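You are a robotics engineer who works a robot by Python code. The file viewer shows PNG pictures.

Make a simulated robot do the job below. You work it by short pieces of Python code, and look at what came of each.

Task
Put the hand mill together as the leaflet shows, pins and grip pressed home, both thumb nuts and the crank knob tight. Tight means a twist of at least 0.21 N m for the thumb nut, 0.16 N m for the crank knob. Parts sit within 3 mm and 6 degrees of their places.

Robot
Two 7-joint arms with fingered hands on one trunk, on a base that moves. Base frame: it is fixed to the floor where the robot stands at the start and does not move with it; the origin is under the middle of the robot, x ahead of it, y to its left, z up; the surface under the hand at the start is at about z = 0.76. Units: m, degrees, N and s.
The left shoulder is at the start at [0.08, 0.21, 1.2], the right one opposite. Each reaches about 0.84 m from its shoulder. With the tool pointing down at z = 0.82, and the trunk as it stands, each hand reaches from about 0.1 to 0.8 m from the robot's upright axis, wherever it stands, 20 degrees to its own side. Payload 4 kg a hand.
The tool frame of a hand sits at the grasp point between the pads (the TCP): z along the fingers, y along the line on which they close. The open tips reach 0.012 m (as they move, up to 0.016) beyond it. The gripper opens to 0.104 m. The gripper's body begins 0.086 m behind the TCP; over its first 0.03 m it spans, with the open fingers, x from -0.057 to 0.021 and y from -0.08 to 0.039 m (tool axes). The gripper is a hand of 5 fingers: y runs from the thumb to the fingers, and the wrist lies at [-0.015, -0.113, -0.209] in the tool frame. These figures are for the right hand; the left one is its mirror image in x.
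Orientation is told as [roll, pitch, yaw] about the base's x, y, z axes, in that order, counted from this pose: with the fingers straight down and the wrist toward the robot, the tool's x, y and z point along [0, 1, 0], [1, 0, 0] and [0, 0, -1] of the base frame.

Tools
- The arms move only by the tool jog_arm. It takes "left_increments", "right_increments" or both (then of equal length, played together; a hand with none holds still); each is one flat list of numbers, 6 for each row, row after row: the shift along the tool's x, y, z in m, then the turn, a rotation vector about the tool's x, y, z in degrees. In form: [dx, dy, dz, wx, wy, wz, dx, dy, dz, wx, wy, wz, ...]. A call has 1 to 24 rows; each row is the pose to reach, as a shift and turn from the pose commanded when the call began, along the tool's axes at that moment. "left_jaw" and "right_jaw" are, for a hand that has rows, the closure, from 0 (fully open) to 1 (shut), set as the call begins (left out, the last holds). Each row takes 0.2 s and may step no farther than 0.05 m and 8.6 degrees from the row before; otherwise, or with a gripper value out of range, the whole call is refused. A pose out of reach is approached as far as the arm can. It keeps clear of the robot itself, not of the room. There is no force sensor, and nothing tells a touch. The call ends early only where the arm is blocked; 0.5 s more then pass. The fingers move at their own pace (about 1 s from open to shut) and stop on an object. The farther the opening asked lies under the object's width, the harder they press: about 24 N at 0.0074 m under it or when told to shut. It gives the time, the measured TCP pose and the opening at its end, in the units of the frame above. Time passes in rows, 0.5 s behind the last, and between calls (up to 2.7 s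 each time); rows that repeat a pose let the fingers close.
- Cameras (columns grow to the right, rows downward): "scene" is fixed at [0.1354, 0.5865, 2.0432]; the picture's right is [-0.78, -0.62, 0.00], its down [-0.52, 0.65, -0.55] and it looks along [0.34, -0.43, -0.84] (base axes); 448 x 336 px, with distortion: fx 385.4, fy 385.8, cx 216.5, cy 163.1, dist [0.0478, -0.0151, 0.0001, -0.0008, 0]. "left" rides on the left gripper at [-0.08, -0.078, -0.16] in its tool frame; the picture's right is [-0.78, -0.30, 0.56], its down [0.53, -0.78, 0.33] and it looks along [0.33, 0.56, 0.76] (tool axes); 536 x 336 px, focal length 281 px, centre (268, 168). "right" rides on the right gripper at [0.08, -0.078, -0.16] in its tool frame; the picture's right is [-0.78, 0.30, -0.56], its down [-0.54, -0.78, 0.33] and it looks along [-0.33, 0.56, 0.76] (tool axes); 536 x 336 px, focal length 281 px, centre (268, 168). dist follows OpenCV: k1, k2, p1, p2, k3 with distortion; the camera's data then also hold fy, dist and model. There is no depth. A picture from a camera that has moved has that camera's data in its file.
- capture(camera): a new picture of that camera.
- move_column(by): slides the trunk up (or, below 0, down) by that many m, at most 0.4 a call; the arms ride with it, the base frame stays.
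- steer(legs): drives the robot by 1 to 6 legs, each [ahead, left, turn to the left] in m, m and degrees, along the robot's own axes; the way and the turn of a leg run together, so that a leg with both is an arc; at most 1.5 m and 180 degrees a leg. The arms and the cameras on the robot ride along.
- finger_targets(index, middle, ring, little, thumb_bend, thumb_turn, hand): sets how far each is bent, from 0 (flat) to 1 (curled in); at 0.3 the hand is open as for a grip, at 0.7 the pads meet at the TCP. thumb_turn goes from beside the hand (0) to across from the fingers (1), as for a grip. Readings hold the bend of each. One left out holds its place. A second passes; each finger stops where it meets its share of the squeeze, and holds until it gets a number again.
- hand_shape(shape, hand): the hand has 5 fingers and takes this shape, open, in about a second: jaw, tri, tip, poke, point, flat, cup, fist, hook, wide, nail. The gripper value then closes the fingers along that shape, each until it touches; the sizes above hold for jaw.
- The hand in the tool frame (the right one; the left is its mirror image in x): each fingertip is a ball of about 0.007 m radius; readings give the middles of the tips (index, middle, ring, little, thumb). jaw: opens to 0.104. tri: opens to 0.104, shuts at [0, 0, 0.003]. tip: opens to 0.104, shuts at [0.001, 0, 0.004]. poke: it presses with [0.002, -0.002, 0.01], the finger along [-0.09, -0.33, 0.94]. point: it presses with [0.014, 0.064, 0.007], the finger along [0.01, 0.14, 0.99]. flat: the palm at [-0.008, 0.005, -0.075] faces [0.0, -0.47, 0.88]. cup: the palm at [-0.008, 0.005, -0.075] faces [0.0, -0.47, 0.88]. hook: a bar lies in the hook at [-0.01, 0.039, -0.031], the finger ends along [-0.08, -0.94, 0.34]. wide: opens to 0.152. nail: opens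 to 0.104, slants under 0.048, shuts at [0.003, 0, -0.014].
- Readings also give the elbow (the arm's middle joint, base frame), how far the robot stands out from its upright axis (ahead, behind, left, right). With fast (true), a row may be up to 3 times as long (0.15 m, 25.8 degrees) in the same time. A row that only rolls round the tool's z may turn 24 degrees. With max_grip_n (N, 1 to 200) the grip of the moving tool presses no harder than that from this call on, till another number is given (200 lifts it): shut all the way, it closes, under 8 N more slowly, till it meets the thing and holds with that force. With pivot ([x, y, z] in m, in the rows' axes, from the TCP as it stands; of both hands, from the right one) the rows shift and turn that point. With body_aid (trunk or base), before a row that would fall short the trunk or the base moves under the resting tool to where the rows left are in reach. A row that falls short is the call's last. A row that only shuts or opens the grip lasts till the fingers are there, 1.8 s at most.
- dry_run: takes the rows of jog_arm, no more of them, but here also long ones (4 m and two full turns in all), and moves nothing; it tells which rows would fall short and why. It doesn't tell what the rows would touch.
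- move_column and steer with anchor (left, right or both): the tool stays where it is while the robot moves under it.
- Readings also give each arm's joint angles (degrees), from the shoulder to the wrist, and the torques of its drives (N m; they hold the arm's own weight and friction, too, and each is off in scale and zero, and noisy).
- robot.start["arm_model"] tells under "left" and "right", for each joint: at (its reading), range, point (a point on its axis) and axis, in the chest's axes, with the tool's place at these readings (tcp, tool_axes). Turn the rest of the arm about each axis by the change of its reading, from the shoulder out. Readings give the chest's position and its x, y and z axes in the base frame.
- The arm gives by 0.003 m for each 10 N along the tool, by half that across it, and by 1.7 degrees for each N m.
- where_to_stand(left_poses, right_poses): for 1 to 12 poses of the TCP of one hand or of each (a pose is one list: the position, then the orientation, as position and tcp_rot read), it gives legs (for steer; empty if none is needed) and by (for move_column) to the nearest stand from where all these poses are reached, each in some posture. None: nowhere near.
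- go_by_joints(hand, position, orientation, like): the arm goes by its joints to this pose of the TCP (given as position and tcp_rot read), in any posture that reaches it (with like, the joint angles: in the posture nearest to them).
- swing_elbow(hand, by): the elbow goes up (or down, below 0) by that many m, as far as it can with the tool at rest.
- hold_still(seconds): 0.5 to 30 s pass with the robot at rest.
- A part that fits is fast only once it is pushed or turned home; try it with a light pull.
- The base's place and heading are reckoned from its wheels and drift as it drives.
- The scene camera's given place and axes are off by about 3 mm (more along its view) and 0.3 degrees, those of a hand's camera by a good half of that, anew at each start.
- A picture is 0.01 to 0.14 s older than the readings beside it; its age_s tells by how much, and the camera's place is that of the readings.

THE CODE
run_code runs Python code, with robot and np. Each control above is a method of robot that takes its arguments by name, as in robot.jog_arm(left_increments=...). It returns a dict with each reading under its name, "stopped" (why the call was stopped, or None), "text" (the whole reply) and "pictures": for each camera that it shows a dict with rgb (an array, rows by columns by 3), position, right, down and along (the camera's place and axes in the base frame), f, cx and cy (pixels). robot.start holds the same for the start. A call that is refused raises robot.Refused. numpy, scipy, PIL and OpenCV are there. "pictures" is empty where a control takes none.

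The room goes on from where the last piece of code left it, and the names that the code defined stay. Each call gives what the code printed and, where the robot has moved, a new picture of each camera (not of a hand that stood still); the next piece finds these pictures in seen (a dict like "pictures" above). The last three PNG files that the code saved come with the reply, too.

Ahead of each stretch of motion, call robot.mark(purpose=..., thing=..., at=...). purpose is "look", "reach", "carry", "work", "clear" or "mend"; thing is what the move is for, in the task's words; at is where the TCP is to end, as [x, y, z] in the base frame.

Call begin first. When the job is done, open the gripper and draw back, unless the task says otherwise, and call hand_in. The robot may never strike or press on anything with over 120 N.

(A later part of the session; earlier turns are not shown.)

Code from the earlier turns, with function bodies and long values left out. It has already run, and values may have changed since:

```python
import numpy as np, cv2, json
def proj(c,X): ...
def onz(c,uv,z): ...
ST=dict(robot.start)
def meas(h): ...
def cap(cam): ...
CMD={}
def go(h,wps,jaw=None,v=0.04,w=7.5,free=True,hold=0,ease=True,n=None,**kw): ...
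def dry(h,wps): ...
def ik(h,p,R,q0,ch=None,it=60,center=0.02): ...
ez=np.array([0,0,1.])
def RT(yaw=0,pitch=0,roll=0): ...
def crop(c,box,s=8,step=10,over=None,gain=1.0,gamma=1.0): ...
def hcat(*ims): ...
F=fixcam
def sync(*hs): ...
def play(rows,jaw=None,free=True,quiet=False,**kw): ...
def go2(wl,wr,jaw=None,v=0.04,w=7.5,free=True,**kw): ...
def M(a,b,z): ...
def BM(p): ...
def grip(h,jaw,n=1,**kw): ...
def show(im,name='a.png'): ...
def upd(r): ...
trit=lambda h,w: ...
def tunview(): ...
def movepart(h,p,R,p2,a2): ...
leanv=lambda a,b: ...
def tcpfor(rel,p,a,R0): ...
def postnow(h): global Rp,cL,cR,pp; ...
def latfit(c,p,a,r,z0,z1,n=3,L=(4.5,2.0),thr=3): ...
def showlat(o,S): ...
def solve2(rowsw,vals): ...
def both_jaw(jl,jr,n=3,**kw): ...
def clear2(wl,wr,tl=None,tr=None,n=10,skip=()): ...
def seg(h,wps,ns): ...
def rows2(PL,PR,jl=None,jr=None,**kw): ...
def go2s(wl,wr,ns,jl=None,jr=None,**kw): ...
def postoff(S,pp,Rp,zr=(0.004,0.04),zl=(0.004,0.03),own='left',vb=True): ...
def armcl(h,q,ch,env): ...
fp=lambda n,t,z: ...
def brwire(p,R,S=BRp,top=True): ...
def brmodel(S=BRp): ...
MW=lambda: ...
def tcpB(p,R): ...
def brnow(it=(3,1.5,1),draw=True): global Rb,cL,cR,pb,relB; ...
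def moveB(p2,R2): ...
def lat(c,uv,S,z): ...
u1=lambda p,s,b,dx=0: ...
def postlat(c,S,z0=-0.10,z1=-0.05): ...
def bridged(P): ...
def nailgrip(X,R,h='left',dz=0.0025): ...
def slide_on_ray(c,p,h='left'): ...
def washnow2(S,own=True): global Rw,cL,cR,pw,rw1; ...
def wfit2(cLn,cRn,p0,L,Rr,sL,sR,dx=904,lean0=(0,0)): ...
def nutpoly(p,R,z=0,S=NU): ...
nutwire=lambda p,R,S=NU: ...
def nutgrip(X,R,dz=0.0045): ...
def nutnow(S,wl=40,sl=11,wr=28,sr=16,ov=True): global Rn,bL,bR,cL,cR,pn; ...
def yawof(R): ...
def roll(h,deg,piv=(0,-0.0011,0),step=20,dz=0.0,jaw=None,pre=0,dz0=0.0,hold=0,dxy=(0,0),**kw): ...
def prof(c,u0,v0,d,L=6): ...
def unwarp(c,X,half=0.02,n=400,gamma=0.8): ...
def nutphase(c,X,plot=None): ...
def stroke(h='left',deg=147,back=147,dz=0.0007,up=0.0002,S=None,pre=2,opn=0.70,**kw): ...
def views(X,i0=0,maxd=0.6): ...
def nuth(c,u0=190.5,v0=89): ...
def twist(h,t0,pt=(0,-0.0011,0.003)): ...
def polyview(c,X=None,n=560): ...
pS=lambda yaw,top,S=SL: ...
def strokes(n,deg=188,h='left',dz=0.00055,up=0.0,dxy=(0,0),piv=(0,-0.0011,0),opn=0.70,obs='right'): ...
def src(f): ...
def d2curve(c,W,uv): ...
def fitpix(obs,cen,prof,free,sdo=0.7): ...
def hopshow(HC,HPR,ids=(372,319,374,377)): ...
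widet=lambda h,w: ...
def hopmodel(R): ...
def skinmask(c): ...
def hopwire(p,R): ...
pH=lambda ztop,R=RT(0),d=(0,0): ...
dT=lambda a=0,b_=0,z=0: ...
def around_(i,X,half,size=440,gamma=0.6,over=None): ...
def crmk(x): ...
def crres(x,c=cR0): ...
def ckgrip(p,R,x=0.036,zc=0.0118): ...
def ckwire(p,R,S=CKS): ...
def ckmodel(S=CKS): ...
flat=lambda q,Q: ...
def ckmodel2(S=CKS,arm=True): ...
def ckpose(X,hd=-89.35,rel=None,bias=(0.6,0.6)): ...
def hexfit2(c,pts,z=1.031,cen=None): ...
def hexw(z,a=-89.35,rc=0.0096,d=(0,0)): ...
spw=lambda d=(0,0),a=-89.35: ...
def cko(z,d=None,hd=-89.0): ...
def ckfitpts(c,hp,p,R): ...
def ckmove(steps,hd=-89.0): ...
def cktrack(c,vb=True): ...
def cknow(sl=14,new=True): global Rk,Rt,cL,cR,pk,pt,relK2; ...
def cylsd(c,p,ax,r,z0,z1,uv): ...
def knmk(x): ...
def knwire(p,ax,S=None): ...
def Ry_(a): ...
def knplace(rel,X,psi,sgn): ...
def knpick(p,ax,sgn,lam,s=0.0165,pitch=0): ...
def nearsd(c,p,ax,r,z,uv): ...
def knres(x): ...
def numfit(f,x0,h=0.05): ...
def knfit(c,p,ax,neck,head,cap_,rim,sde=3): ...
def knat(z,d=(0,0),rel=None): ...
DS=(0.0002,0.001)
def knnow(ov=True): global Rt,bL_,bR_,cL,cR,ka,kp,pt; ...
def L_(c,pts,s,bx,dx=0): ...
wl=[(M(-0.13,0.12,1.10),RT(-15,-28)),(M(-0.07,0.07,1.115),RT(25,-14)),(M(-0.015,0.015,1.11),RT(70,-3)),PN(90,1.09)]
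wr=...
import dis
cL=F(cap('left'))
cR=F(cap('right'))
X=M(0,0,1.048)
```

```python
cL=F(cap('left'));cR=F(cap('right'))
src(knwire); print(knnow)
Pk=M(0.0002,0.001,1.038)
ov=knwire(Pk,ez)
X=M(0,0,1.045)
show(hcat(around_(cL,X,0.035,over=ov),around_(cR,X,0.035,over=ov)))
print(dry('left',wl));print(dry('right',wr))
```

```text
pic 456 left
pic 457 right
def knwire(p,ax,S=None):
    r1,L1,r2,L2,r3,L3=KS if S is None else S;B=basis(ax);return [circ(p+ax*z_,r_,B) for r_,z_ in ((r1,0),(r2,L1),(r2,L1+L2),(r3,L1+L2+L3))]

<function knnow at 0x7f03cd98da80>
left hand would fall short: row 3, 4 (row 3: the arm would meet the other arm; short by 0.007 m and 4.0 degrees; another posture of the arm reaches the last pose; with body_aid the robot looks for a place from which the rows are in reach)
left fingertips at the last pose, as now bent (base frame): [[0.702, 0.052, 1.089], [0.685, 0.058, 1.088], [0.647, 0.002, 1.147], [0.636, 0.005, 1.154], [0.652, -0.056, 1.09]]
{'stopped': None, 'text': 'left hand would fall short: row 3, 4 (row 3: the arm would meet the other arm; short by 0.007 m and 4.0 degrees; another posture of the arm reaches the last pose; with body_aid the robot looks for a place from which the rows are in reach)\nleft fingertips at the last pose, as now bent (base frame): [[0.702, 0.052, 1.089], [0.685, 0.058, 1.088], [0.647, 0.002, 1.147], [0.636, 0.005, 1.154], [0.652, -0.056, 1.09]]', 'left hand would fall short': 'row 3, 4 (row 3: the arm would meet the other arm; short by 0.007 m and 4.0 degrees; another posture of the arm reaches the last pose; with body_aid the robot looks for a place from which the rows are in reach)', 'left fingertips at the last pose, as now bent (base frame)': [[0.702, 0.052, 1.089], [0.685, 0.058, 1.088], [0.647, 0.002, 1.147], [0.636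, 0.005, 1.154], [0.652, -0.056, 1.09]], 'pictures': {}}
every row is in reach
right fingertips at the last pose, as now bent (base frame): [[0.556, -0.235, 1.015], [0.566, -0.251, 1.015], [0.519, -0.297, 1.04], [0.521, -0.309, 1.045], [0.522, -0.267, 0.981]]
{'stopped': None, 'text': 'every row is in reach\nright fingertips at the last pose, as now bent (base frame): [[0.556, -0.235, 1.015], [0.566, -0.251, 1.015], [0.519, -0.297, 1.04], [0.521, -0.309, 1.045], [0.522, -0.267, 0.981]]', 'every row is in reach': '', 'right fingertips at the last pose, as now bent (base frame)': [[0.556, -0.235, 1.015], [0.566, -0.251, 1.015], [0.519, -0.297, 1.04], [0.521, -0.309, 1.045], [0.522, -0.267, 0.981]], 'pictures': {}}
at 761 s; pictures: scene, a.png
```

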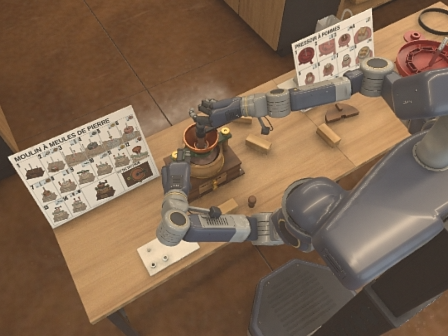

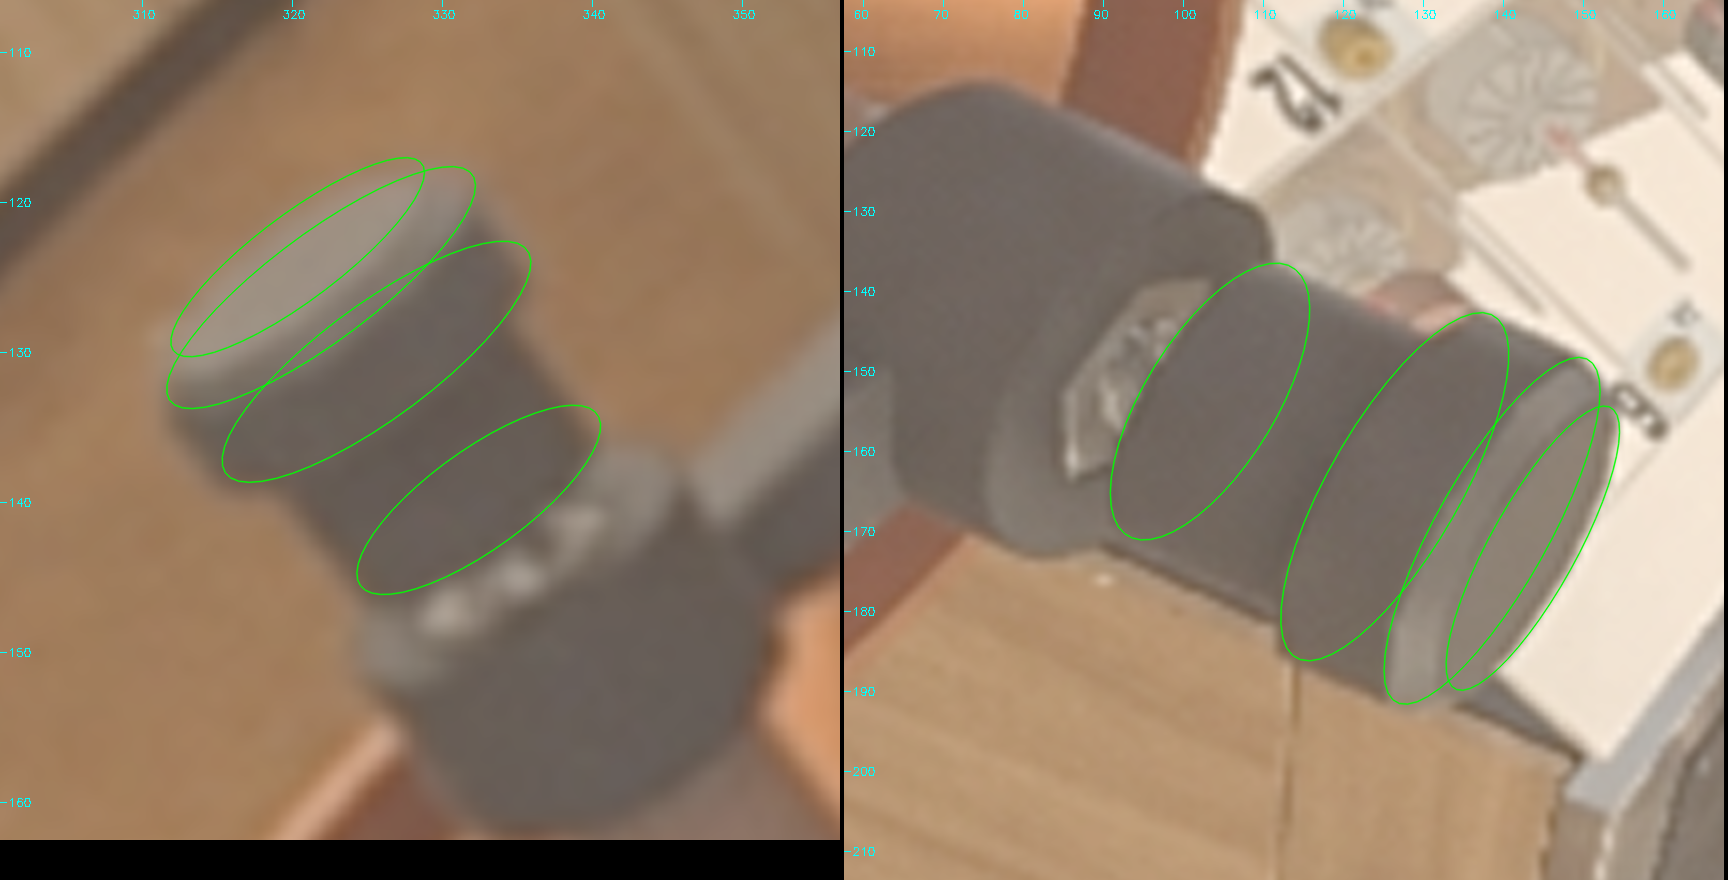

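```python
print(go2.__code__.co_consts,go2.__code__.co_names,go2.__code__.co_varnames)
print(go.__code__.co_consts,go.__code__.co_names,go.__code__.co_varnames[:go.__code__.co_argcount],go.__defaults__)
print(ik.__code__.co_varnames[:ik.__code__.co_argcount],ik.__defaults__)
dis.dis(go2)
print(ST['left_joints'] if 'left_joints' in ST else [k for k in ST])
```

```text
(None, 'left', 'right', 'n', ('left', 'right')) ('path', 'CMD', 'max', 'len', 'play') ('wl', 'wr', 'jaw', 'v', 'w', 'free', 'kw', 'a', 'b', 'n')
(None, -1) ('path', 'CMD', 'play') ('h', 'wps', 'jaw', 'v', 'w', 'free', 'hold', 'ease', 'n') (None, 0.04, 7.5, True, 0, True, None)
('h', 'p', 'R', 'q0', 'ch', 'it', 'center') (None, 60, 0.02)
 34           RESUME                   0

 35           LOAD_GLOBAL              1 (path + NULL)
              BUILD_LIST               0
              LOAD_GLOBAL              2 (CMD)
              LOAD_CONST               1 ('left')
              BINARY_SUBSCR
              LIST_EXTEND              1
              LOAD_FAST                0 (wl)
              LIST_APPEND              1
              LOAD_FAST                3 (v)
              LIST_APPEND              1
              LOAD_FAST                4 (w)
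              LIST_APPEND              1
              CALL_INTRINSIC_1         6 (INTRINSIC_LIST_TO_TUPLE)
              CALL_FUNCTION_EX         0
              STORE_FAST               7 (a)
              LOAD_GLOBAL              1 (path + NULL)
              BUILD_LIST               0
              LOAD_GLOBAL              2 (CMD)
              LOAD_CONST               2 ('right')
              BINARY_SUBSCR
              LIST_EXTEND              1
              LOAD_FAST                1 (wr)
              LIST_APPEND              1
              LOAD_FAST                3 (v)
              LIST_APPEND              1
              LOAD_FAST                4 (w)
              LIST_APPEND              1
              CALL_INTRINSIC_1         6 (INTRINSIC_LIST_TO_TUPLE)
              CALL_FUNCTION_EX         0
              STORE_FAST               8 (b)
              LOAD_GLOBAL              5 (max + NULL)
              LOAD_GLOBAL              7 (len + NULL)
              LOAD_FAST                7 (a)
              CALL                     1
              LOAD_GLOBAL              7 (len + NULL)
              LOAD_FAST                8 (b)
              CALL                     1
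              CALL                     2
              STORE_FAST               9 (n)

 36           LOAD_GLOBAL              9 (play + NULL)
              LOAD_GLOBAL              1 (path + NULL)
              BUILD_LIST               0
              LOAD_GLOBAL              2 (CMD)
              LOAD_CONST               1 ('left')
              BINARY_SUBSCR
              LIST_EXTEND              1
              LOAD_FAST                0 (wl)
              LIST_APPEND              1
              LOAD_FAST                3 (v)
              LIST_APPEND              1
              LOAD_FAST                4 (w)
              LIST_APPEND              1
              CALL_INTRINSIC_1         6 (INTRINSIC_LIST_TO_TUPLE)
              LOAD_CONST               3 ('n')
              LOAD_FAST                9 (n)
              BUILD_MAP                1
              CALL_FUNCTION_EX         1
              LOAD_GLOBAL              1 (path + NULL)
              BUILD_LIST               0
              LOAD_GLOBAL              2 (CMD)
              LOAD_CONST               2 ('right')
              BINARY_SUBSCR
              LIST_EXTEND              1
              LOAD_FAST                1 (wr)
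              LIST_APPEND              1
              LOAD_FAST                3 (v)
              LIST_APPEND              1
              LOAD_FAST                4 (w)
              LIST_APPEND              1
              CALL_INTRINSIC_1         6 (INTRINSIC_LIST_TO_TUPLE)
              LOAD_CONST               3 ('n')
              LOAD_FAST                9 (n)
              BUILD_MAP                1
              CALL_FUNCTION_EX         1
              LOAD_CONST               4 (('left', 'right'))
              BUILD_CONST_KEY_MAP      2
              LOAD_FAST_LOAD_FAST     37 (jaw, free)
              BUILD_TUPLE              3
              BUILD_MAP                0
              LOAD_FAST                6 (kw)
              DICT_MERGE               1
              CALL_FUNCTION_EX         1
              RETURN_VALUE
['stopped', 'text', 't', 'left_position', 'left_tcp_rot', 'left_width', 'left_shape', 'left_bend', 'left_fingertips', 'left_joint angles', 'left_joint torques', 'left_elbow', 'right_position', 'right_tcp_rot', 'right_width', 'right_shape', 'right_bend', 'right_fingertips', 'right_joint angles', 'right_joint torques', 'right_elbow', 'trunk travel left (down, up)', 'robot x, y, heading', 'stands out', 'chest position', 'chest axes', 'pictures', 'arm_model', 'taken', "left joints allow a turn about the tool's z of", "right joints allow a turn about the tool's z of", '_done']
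at 761 s; pictures: none, as the robot has not moved
```

```python
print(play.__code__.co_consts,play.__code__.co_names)
q=np.array(ST['left_joint angles']);print(q)
for p_,R_ in [w[:2] for w in wl]:
    o=ik('left',p_,R_,q);print(o);q=o[0]
Xk=M(DS[0],DS[1],1.0625)
for y in (110,100,90,60,30,0,-30,-60,-90,-100,-110,-120):
    R_=RT(y,0);o=ik('left',Xk+R_@np.array([0,0.0011,0]),R_,q);q=o[0];print(y,np.round(o[0]),o[1:])
```

```text
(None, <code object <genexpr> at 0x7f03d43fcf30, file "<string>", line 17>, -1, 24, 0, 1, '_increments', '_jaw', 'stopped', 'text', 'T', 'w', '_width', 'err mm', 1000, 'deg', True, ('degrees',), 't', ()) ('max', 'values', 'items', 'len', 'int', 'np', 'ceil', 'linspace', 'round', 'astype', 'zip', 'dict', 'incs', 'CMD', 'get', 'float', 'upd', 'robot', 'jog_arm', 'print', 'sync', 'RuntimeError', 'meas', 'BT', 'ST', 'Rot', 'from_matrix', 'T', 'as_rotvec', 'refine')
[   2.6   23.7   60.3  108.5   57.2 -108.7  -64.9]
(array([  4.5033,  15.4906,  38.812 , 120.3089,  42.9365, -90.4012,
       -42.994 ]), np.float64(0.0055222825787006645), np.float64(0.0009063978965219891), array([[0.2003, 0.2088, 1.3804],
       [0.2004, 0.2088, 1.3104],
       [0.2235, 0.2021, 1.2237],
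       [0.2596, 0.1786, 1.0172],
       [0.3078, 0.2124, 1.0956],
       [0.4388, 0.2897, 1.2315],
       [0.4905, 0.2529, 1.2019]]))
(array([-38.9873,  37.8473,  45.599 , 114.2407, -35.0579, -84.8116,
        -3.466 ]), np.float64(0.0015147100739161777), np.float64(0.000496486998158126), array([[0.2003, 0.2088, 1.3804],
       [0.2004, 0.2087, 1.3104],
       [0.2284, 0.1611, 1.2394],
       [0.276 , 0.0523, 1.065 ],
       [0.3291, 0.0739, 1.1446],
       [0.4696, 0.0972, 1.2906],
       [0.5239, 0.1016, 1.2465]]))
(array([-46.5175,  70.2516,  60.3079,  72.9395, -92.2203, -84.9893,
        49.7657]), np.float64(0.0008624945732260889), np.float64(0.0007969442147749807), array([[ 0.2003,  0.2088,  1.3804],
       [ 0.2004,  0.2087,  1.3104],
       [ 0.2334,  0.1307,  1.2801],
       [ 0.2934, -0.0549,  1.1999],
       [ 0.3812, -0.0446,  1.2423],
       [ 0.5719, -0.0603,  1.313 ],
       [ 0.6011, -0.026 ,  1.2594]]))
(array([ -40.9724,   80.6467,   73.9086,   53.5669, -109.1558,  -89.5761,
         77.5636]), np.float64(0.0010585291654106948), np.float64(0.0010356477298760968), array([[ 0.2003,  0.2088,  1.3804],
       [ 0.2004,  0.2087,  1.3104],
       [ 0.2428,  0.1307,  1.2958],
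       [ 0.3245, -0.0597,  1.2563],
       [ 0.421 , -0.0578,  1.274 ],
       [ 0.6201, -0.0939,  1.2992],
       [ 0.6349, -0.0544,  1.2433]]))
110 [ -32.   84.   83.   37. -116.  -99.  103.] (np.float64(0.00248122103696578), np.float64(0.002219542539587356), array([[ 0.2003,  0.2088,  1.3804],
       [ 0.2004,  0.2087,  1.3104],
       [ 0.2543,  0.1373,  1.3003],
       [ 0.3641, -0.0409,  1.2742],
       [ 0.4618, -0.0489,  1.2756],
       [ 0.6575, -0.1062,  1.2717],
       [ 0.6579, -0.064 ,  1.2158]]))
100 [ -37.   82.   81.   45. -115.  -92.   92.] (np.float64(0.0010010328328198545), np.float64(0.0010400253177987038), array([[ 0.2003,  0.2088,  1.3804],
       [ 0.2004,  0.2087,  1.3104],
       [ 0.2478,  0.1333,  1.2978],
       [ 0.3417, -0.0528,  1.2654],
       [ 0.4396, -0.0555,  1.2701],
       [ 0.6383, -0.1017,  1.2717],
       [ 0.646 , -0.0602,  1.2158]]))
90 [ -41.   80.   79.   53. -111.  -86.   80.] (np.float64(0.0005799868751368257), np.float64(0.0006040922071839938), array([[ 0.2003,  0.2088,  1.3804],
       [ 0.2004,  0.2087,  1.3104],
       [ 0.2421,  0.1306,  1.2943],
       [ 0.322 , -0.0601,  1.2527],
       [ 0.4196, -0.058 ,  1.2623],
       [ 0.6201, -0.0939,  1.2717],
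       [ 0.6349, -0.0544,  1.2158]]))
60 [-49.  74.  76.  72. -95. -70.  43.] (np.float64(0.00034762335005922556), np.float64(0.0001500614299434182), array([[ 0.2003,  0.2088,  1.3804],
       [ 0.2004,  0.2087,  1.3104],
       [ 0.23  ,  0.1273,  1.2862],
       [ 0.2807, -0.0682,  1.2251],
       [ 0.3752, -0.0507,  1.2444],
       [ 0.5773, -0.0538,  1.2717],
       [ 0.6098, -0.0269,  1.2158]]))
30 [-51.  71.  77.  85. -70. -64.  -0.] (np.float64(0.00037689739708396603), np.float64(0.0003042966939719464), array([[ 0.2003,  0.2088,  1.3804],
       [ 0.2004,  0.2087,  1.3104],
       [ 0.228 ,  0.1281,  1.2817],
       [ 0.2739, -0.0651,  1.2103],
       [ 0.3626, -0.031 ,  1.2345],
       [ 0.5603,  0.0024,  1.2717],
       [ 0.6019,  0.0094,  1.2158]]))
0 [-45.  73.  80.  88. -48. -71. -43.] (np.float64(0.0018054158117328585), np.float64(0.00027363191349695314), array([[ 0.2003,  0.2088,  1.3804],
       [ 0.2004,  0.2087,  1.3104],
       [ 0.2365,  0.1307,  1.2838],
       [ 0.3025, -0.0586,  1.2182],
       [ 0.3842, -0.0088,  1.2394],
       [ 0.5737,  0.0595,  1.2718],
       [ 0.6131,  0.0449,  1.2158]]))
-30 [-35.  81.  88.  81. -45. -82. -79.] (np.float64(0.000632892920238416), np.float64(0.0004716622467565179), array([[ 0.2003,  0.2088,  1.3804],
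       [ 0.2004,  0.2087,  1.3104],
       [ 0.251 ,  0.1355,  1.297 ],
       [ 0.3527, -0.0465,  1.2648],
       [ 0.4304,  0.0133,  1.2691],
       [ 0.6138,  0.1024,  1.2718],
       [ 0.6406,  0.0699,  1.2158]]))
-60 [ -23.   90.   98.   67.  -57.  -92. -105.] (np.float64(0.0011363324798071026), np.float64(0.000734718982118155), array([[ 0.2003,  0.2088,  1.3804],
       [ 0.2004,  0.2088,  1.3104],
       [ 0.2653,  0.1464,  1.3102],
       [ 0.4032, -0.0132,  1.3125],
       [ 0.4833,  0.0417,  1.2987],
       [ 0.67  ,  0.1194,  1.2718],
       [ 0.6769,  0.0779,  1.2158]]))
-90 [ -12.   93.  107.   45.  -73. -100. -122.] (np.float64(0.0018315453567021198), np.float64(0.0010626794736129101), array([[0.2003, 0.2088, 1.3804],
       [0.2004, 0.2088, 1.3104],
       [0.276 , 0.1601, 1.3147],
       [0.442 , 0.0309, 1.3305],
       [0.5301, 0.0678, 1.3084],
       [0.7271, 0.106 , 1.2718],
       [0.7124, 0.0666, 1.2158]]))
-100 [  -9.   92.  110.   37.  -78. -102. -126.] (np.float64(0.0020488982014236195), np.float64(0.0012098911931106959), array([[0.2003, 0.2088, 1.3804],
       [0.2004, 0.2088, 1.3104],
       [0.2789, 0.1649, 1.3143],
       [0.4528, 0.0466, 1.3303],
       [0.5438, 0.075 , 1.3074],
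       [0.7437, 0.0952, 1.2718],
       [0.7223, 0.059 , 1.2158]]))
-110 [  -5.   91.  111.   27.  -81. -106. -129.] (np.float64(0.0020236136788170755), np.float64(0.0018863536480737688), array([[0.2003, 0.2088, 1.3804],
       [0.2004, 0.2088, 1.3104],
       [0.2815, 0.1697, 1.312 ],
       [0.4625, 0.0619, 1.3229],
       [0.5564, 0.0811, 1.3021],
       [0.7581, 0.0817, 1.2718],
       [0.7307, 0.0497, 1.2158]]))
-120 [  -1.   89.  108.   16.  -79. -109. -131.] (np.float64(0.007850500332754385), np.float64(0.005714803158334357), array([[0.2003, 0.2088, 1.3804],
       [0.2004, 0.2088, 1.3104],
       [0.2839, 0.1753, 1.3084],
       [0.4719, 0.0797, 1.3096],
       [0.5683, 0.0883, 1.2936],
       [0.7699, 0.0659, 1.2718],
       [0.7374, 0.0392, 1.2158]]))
at 761 s; pictures: none, as the robot has not moved
```

```python
robot.mark(purpose='reach',thing='crank knob',at=[float(x) for x in wl[-1][0]])
go2(wl,wr,jaw={'left':0.58})
cL=F(cap('left'));cR=F(cap('right'))
ov=knwire(Pk,ez);X=M(0,0,1.055)
show(hcat(around_(cL,X,0.045,over=ov),around_(cR,X,0.05,over=ov)))
print(ST['left_joint angles'],ST["left joints allow a turn about the tool's z of"])
```

```text
left T [0.6265 0.2408 1.0916] w 0.0438 err mm [-2.4 -2.   1.6] deg [0.2 0.1 0. ] t 765.5
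right T [ 0.5937 -0.0441  1.0001] w 0.0412 err mm [1.8 0.6 0.1] deg [-0.1 -0.3  0.1] t 765.5
pic 458 left
pic 459 right
[-30.6, 65.0, 33.6, 55.9, -72.4, -108.4, 76.2] [220.0, -40.0]
at 766 s; pictures: scene, right, left, a.png
```

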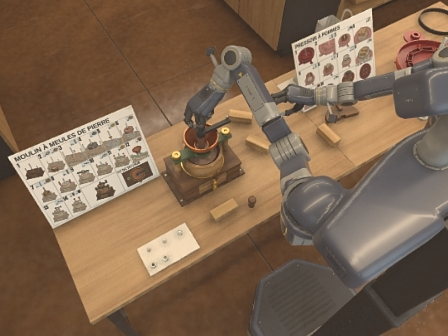

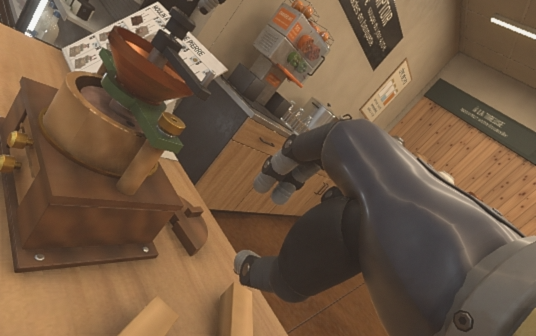

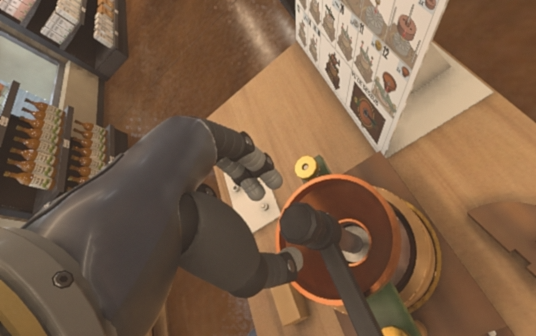

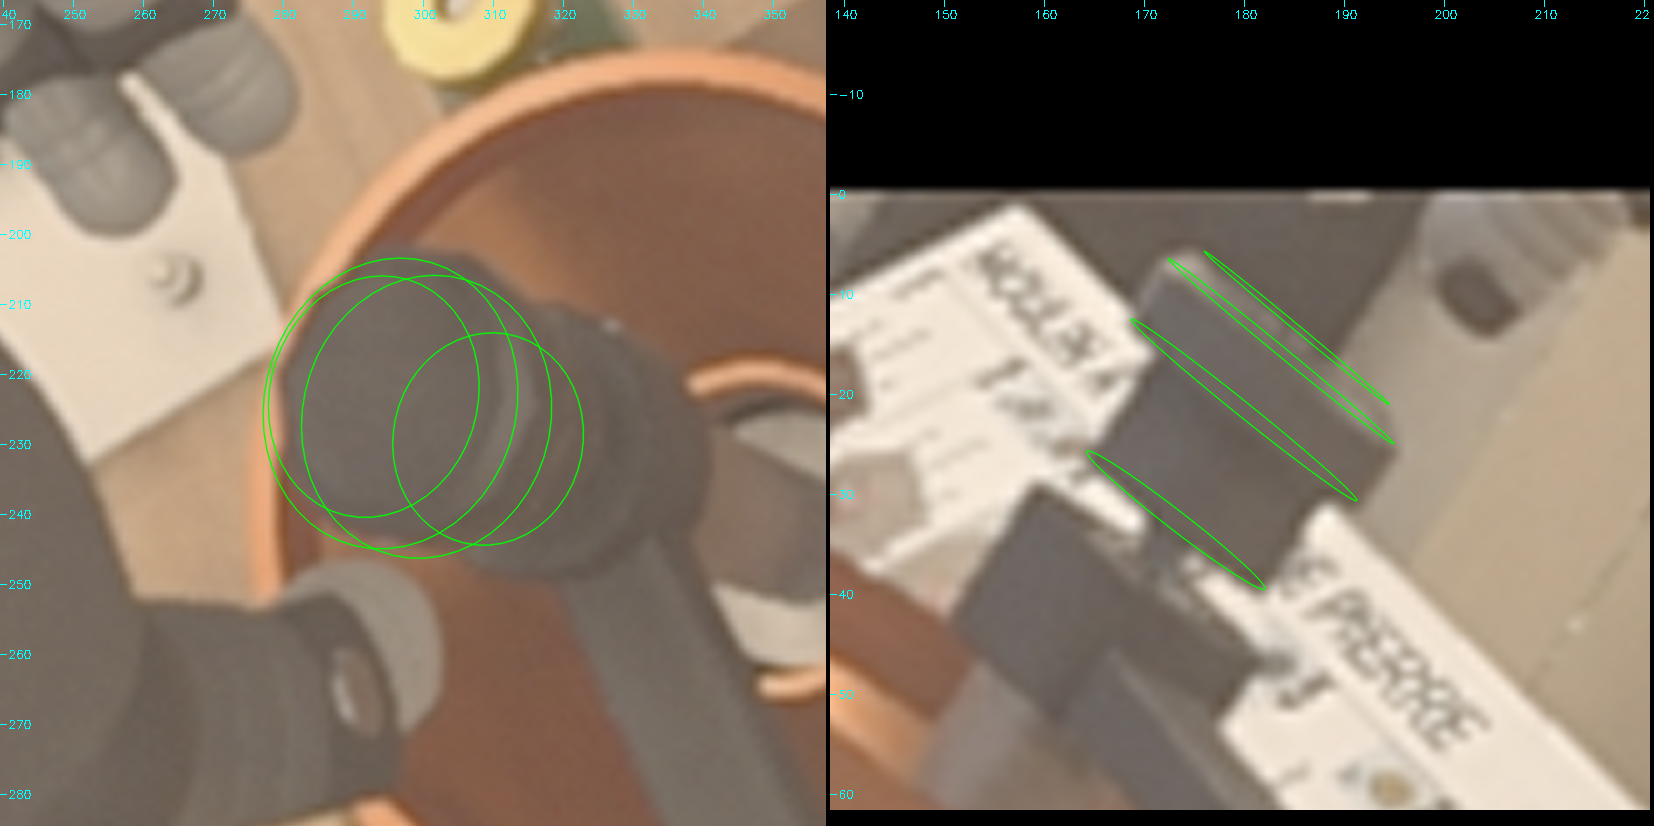

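```python
pc=proj(cL,(Pk+ez*0.022)[None])[0]
Q=onz(cL,pc+np.array([2.0,-1.5]),1.060);print(BM(Q))
ov=knwire(np.array([Q[0],Q[1],1.038]),ez)
show(around_(cL,M(0,0,1.055),0.03,over=ov))
Xk=np.array([Q[0],Q[1],1.0625])
R90=RT(90,0)
pg=Xk+R90@np.array([0,0.0011,0])
print(BM(pg),BM(CMD['left'][0]),BM(meas('left')[0]))
o=dry('left',[(pg,R90)]+[(Xk+RT(y,0)@np.array([0,0.0011,0]),RT(y,0)) for y in (60,30,0,-30,-60,-90,-100)])
```

```text
[0.0022 0.0012 1.06  ]
[0.0022 0.0023 1.0625] [-0.0012  0.0009  1.0908] [-0.0022  0.0002  1.0916]
left hand would fall short: row 8 (row 8: joint 6 at its end (1 is at the shoulder); short by 0.0 m and 125.0 degrees; another posture of the arm reaches the last pose; with body_aid the robot looks for a place from which the rows are in reach)
left fingertips at the last pose, as now bent (base frame): [[0.654, -0.023, 1.059], [0.669, -0.032, 1.059], [0.701, -0.009, 1.119], [0.711, -0.014, 1.124], [0.691, 0.024, 1.06]]
at 766 s; pictures: scene, a.png
```

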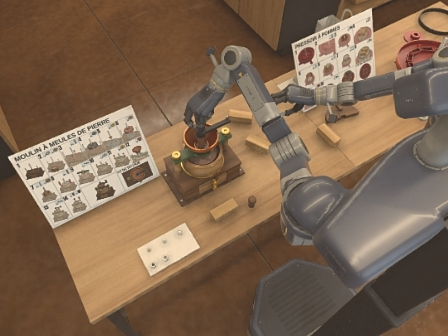

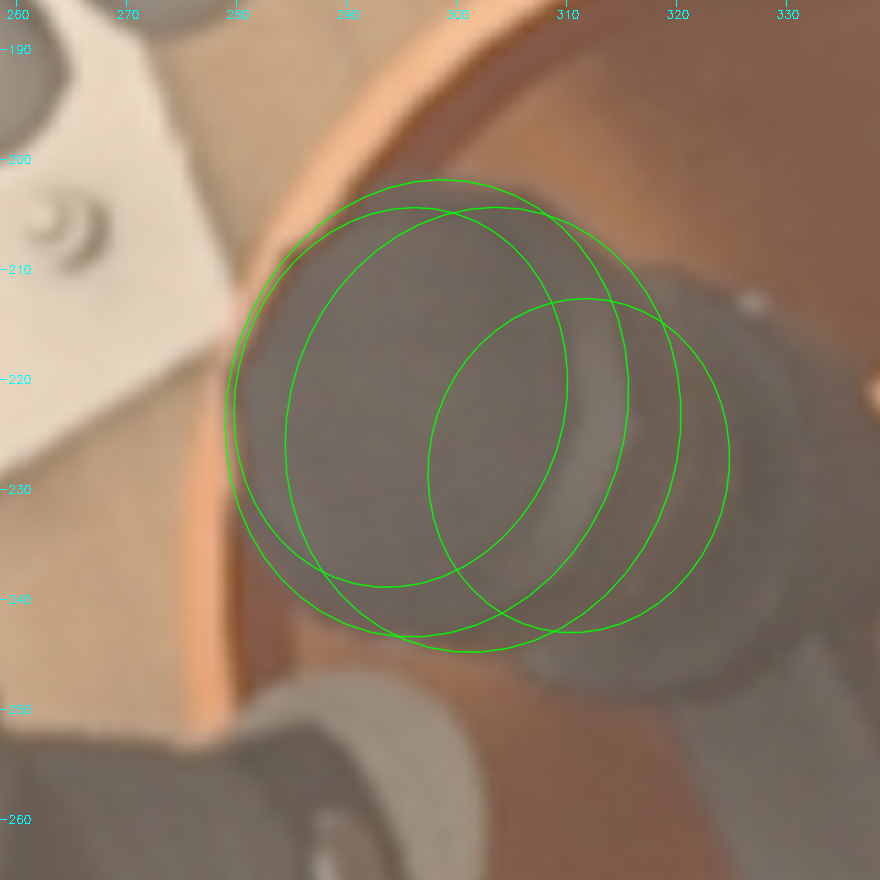

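```python
pg=M(0.0016,0.0022,1.0622)
robot.mark(purpose='reach',thing='crank knob',at=[float(x) for x in pg])
go('left',[(pg,R90,0.02)],jaw=0.60)
cL=F(cap('left'));cR=F(cap('right'))
ov=knwire(Pk,ez);X=M(0,0,1.055)
show(hcat(around_(cL,X,0.045,over=ov),around_(cR,X,0.05,over=ov)))
print(ST['left_joint angles'],ST["left joints allow a turn about the tool's z of"],ST['left_joint torques'],BM(meas('left')[0]),BM(CMD['left'][0]))
T90=np.array(ST['left_joint torques'])
```

```text
left T [0.6279 0.2437 1.0626] w 0.0416 err mm [-2.3  0.8  0.4] deg [0.2 0.2 0. ] t 766.3
pic 460 left
pic 461 right
[-30.3, 62.4, 34.4, 54.8, -70.8, -105.8, 78.8] [220.0, -40.0] [-1.15, 16.65, -3.08, 3.52, -0.87, 0.14, 0.05] [-0.0007  0.0031  1.0626] [0.0008 0.0025 1.0622]
at 766 s; pictures: scene, left, a.png
```

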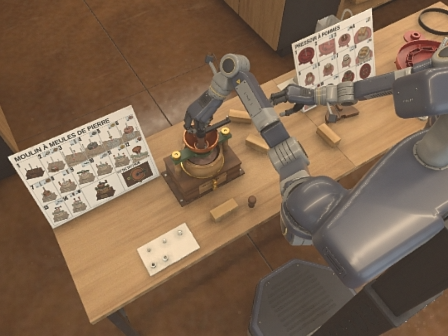

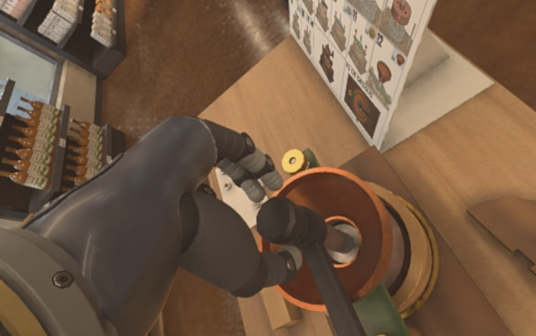

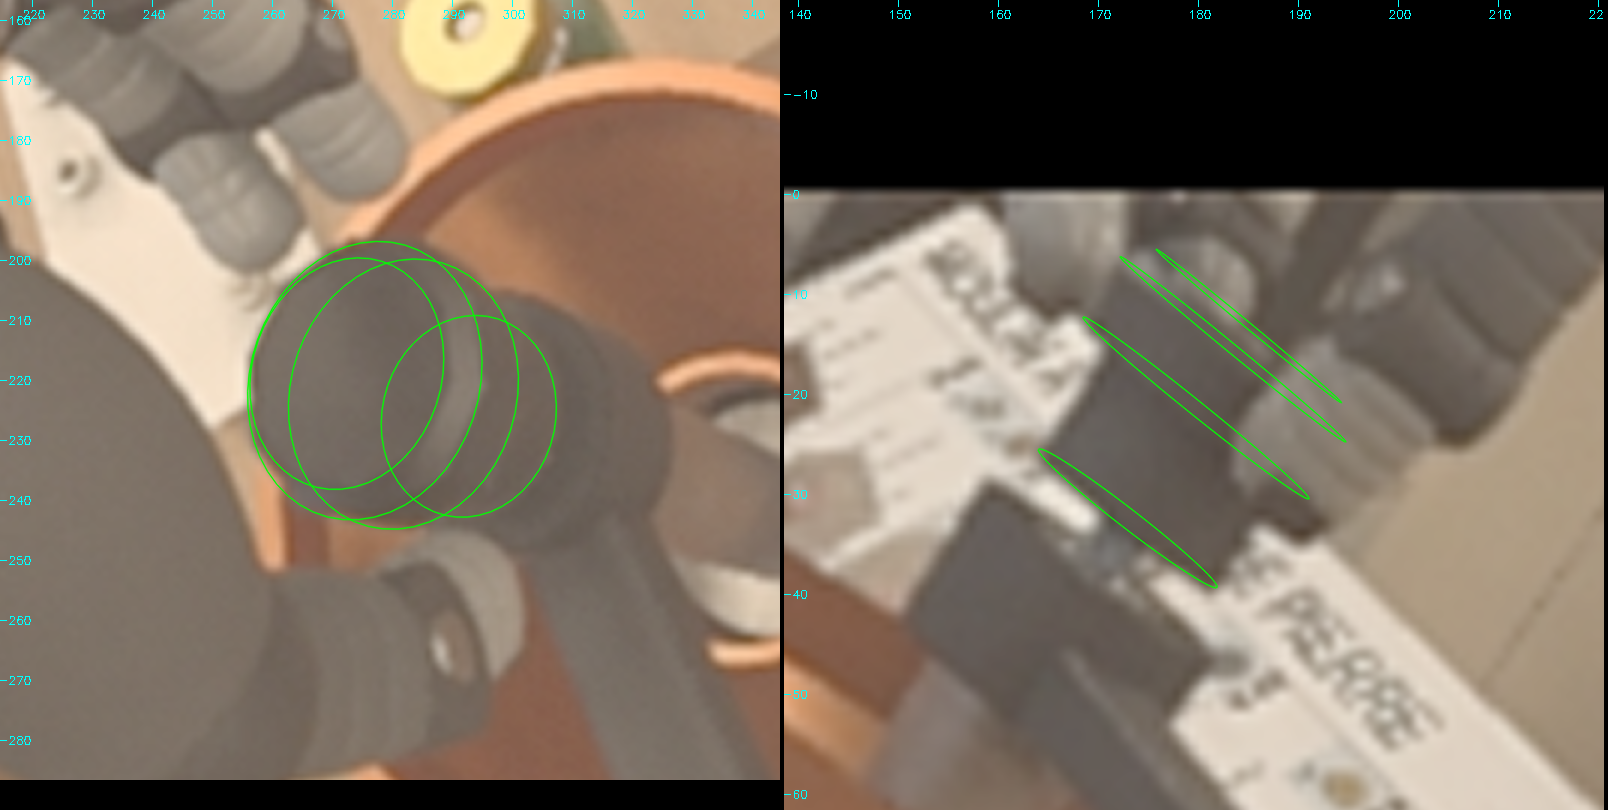

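```python
robot.mark(purpose='work',thing='crank knob',at=[float(x) for x in pg])
grip('left',1,n=2,max_grip_n=14)
cL=F(cap('left'));cR=F(cap('right'))
show(hcat(around_(cL,X,0.045,over=ov),around_(cR,X,0.05,over=ov)))
print(ST['left_fingertips'],ST['left_joint torques'],BM(meas('left')[0]))
```

```text
left grip w 0.0274 bend [0.61, 0.62, 1.0, 1.0, 0.58, 1.0] err [-1.7  0.4  0.9] t 768.0
[[-0.0085  0.0188  0.004 ]
 [ 0.0085  0.0179  0.0041]
 [ 0.0246 -0.0065 -0.0627]
 [ 0.0355 -0.0082 -0.0678]
 [ 0.0002 -0.0231  0.0027]]
pic 462 left
pic 463 right
[[-0.0085, 0.0188, 0.004], [0.0085, 0.0179, 0.0041], [0.0246, -0.0065, -0.0627], [0.0355, -0.0082, -0.0678], [0.0002, -0.0231, 0.0027]] [-0.92, 17.42, -3.34, 2.89, -0.73, 0.18, 0.0] [-0.0009  0.0029  1.0631]
at 768 s; pictures: scene, left, a.png
```

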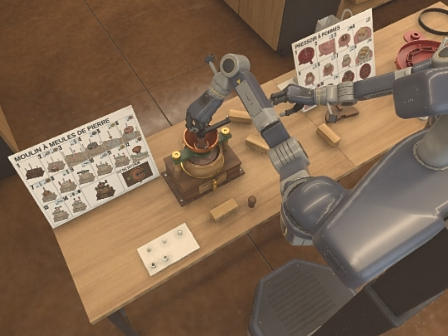

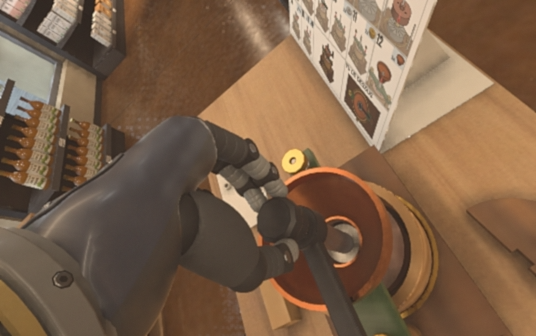

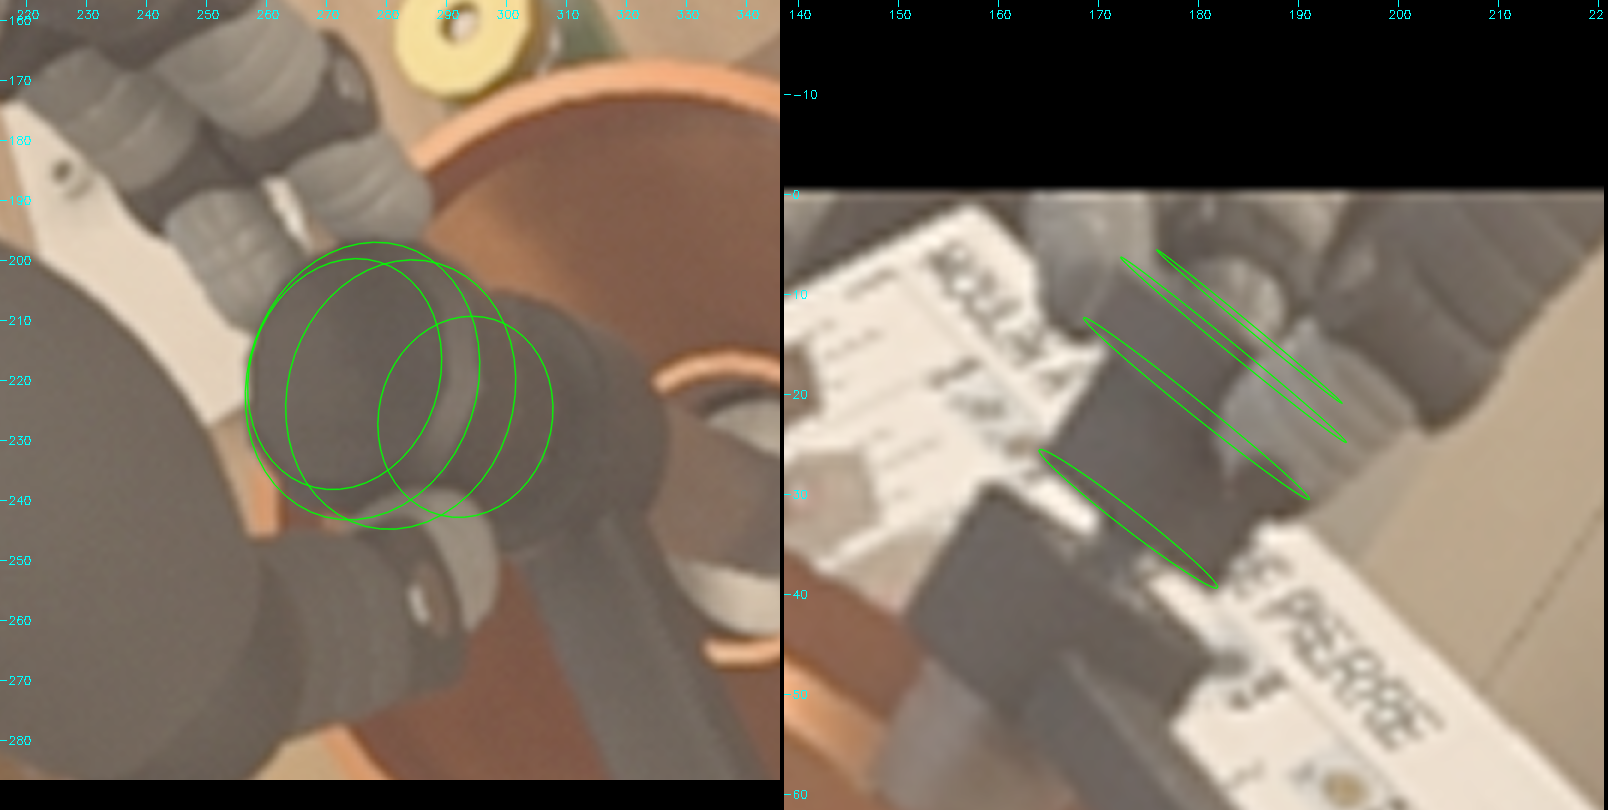

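```python
CS=[cR];LOG=[];BASE=[]
roll('left',186,jaw=1,pre=1,dz0=0.0025,dz=0.0006,step=20)
cL=F(cap('left'));cR=F(cap('right'));CS.append(cR)
show(hcat(around_(cL,X,0.045,over=ov),around_(cR,X,0.05,over=ov)))
print(ST['left_fingertips'],ST['left_joint angles'],BM(meas('left')[0]))
```

```text
left T [0.6305 0.2411 1.0609] yaw -95.9 cmd -96.0 w 0.0274 err [1.2 0.1 1.8] stopped None t 770.8 tq [-0.86, 15.61, -0.98, 2.41, 0.7, -0.21, 0.0]
pic 464 left
pic 465 right
[[-0.0078, 0.018, 0.0047], [0.0081, 0.0171, 0.0029], [0.0251, -0.004, -0.0658], [0.0375, -0.006, -0.0709], [0.0, -0.0232, 0.0017]] [0.2, 66.8, 25.6, 42.0, 13.7, -115.9, -100.0] [0.0019 0.0004 1.0609]
at 771 s; pictures: scene, left, a.png
```

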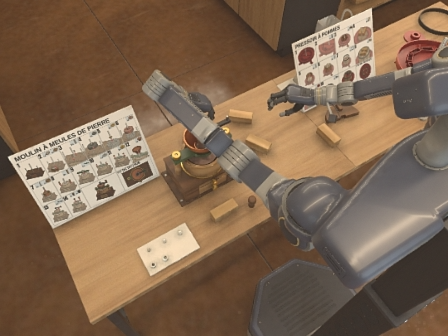

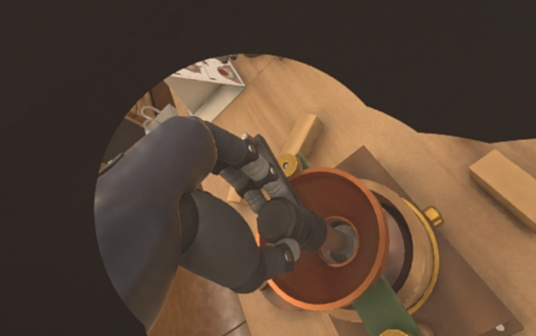

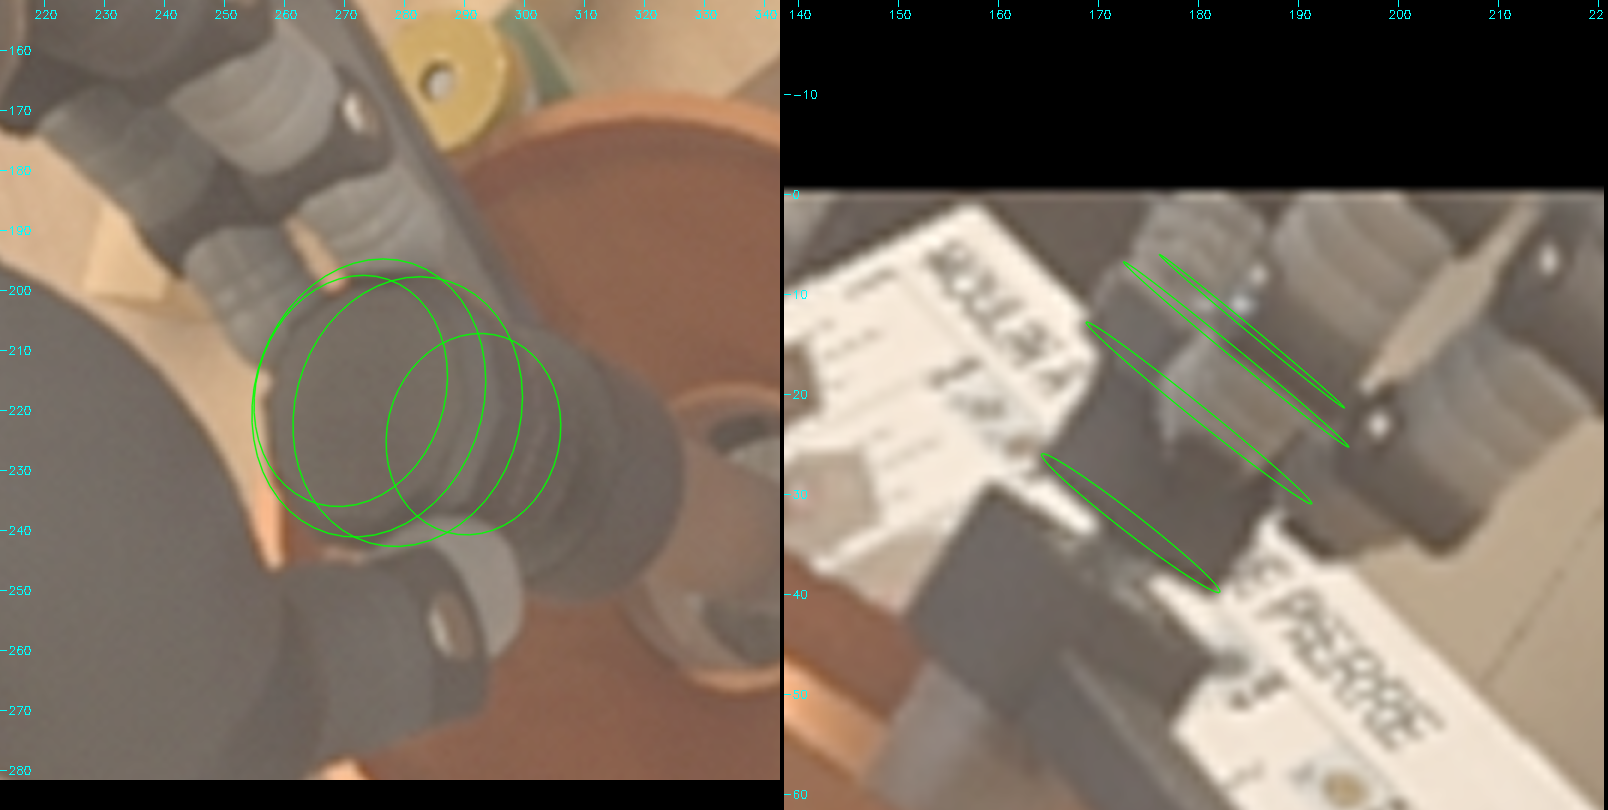

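```python
print(ST['left_elbow'],ST['trunk travel left (down, up)'])
roll('left',-196,jaw=0.635,pre=1,dz0=-0.002,step=23.6)
cL=F(cap('left'));cR=F(cap('right'));CS.append(cR)
print(ST['left_fingertips'],ST['left_joint angles'],BM(meas('left')[0]),ST['left_elbow'])
show(hcat(*[around_(c_,M(0,0,1.04),0.03,size=300,over=ov) for c_ in CS]))
```

```text
[0.45206735553670807, 0.1046944390331173, 1.1745] [-0.687, 0.153]
left T [0.6296 0.2425 1.062 ] yaw 100.3 cmd 100.0 w 0.0387 err [ 0.3 -0.6  0.9] stopped None t 773.4 tq [-0.35, 17.28, -2.62, 2.9, -0.73, -0.12, 0.02]
pic 466 left
pic 467 right
[[-0.0079, 0.0256, 0.0037], [0.0093, 0.0258, 0.0038], [0.0244, -0.0077, -0.0546], [0.0355, -0.0099, -0.0617], [0.0005, -0.0275, 0.0028]] [-27.7, 66.2, 34.2, 46.5, -71.0, -110.1, 90.7] [0.0009 0.0018 1.062 ] [0.3713496910358229, 0.00015340097856888883, 1.1749]
at 773 s; pictures: scene, left, a.png
```

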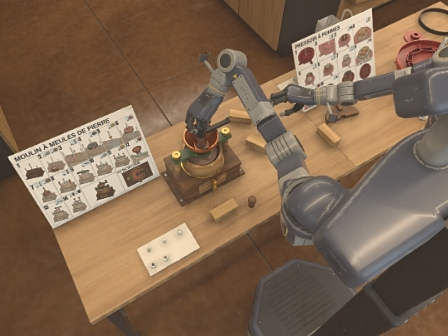

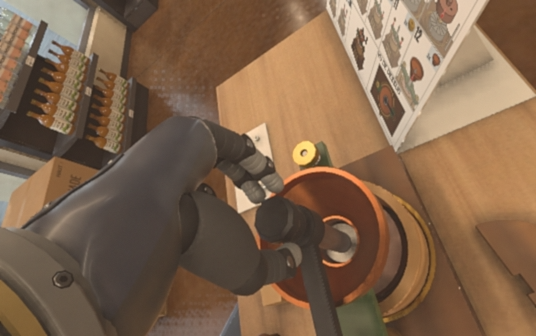

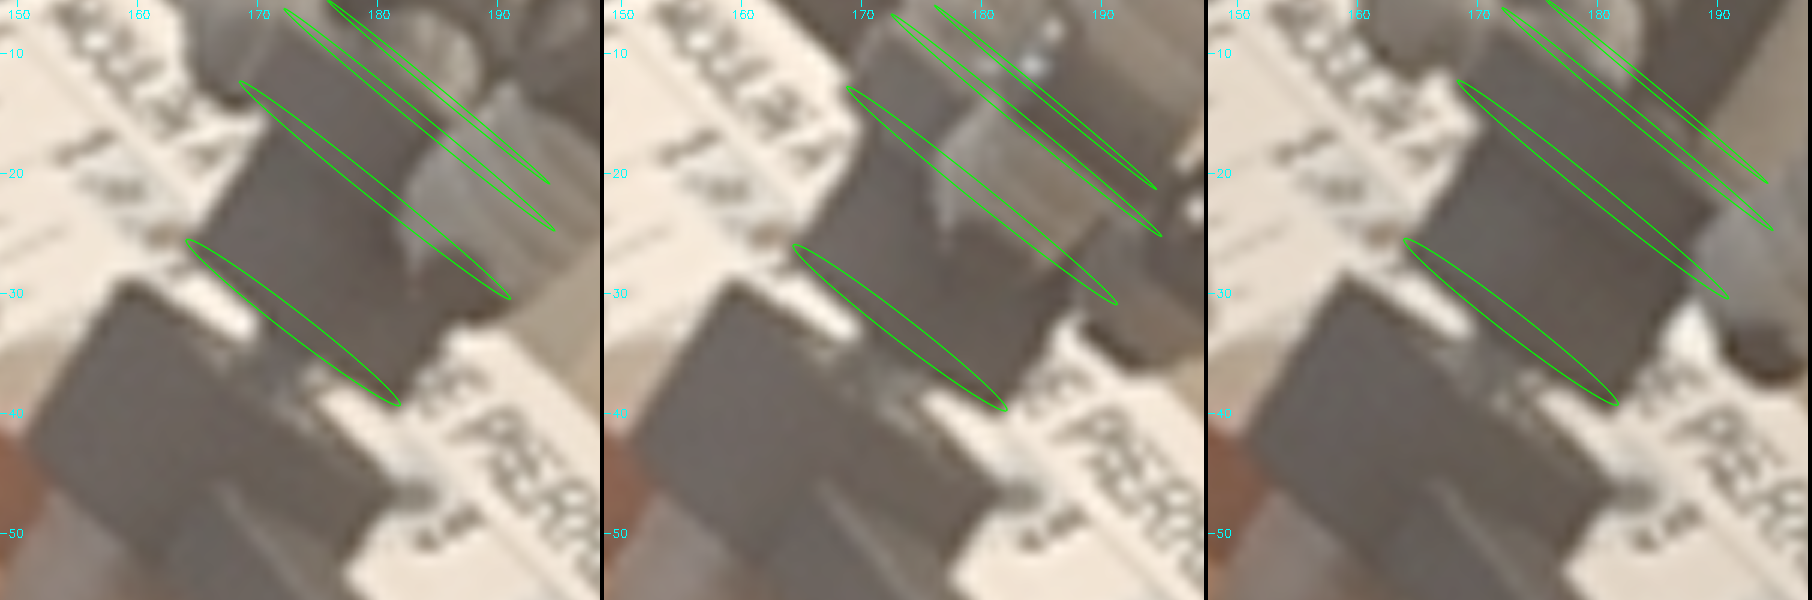

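```python
res=strokes(3,deg=166,dz=0.0005,opn=0.635)
print(res)
show(hcat(*[around_(c_,M(0,0,1.04),0.03,size=250,over=ov) for c_ in CS[2:]]))
show(LOG[-1]['rgb'],'b.png')
```

```text
left T [0.6296 0.2427 1.0618] yaw -66.0 cmd -66.0 w 0.0263 err [-0.3  1.6  1.2] stopped None t 776.6 tq [-0.34, 17.61, -1.62, 3.32, 0.93, 0.94, -0.1]
pic 468 left
   tq7 -0.1 [[-0.0092, 0.0189, 0.0041], [0.0099, 0.0189, 0.0028], [-0.0029, -0.0218, 0.0032]]
RESISTS
True
at 777 s; pictures: scene, left, a.png, b.png
```

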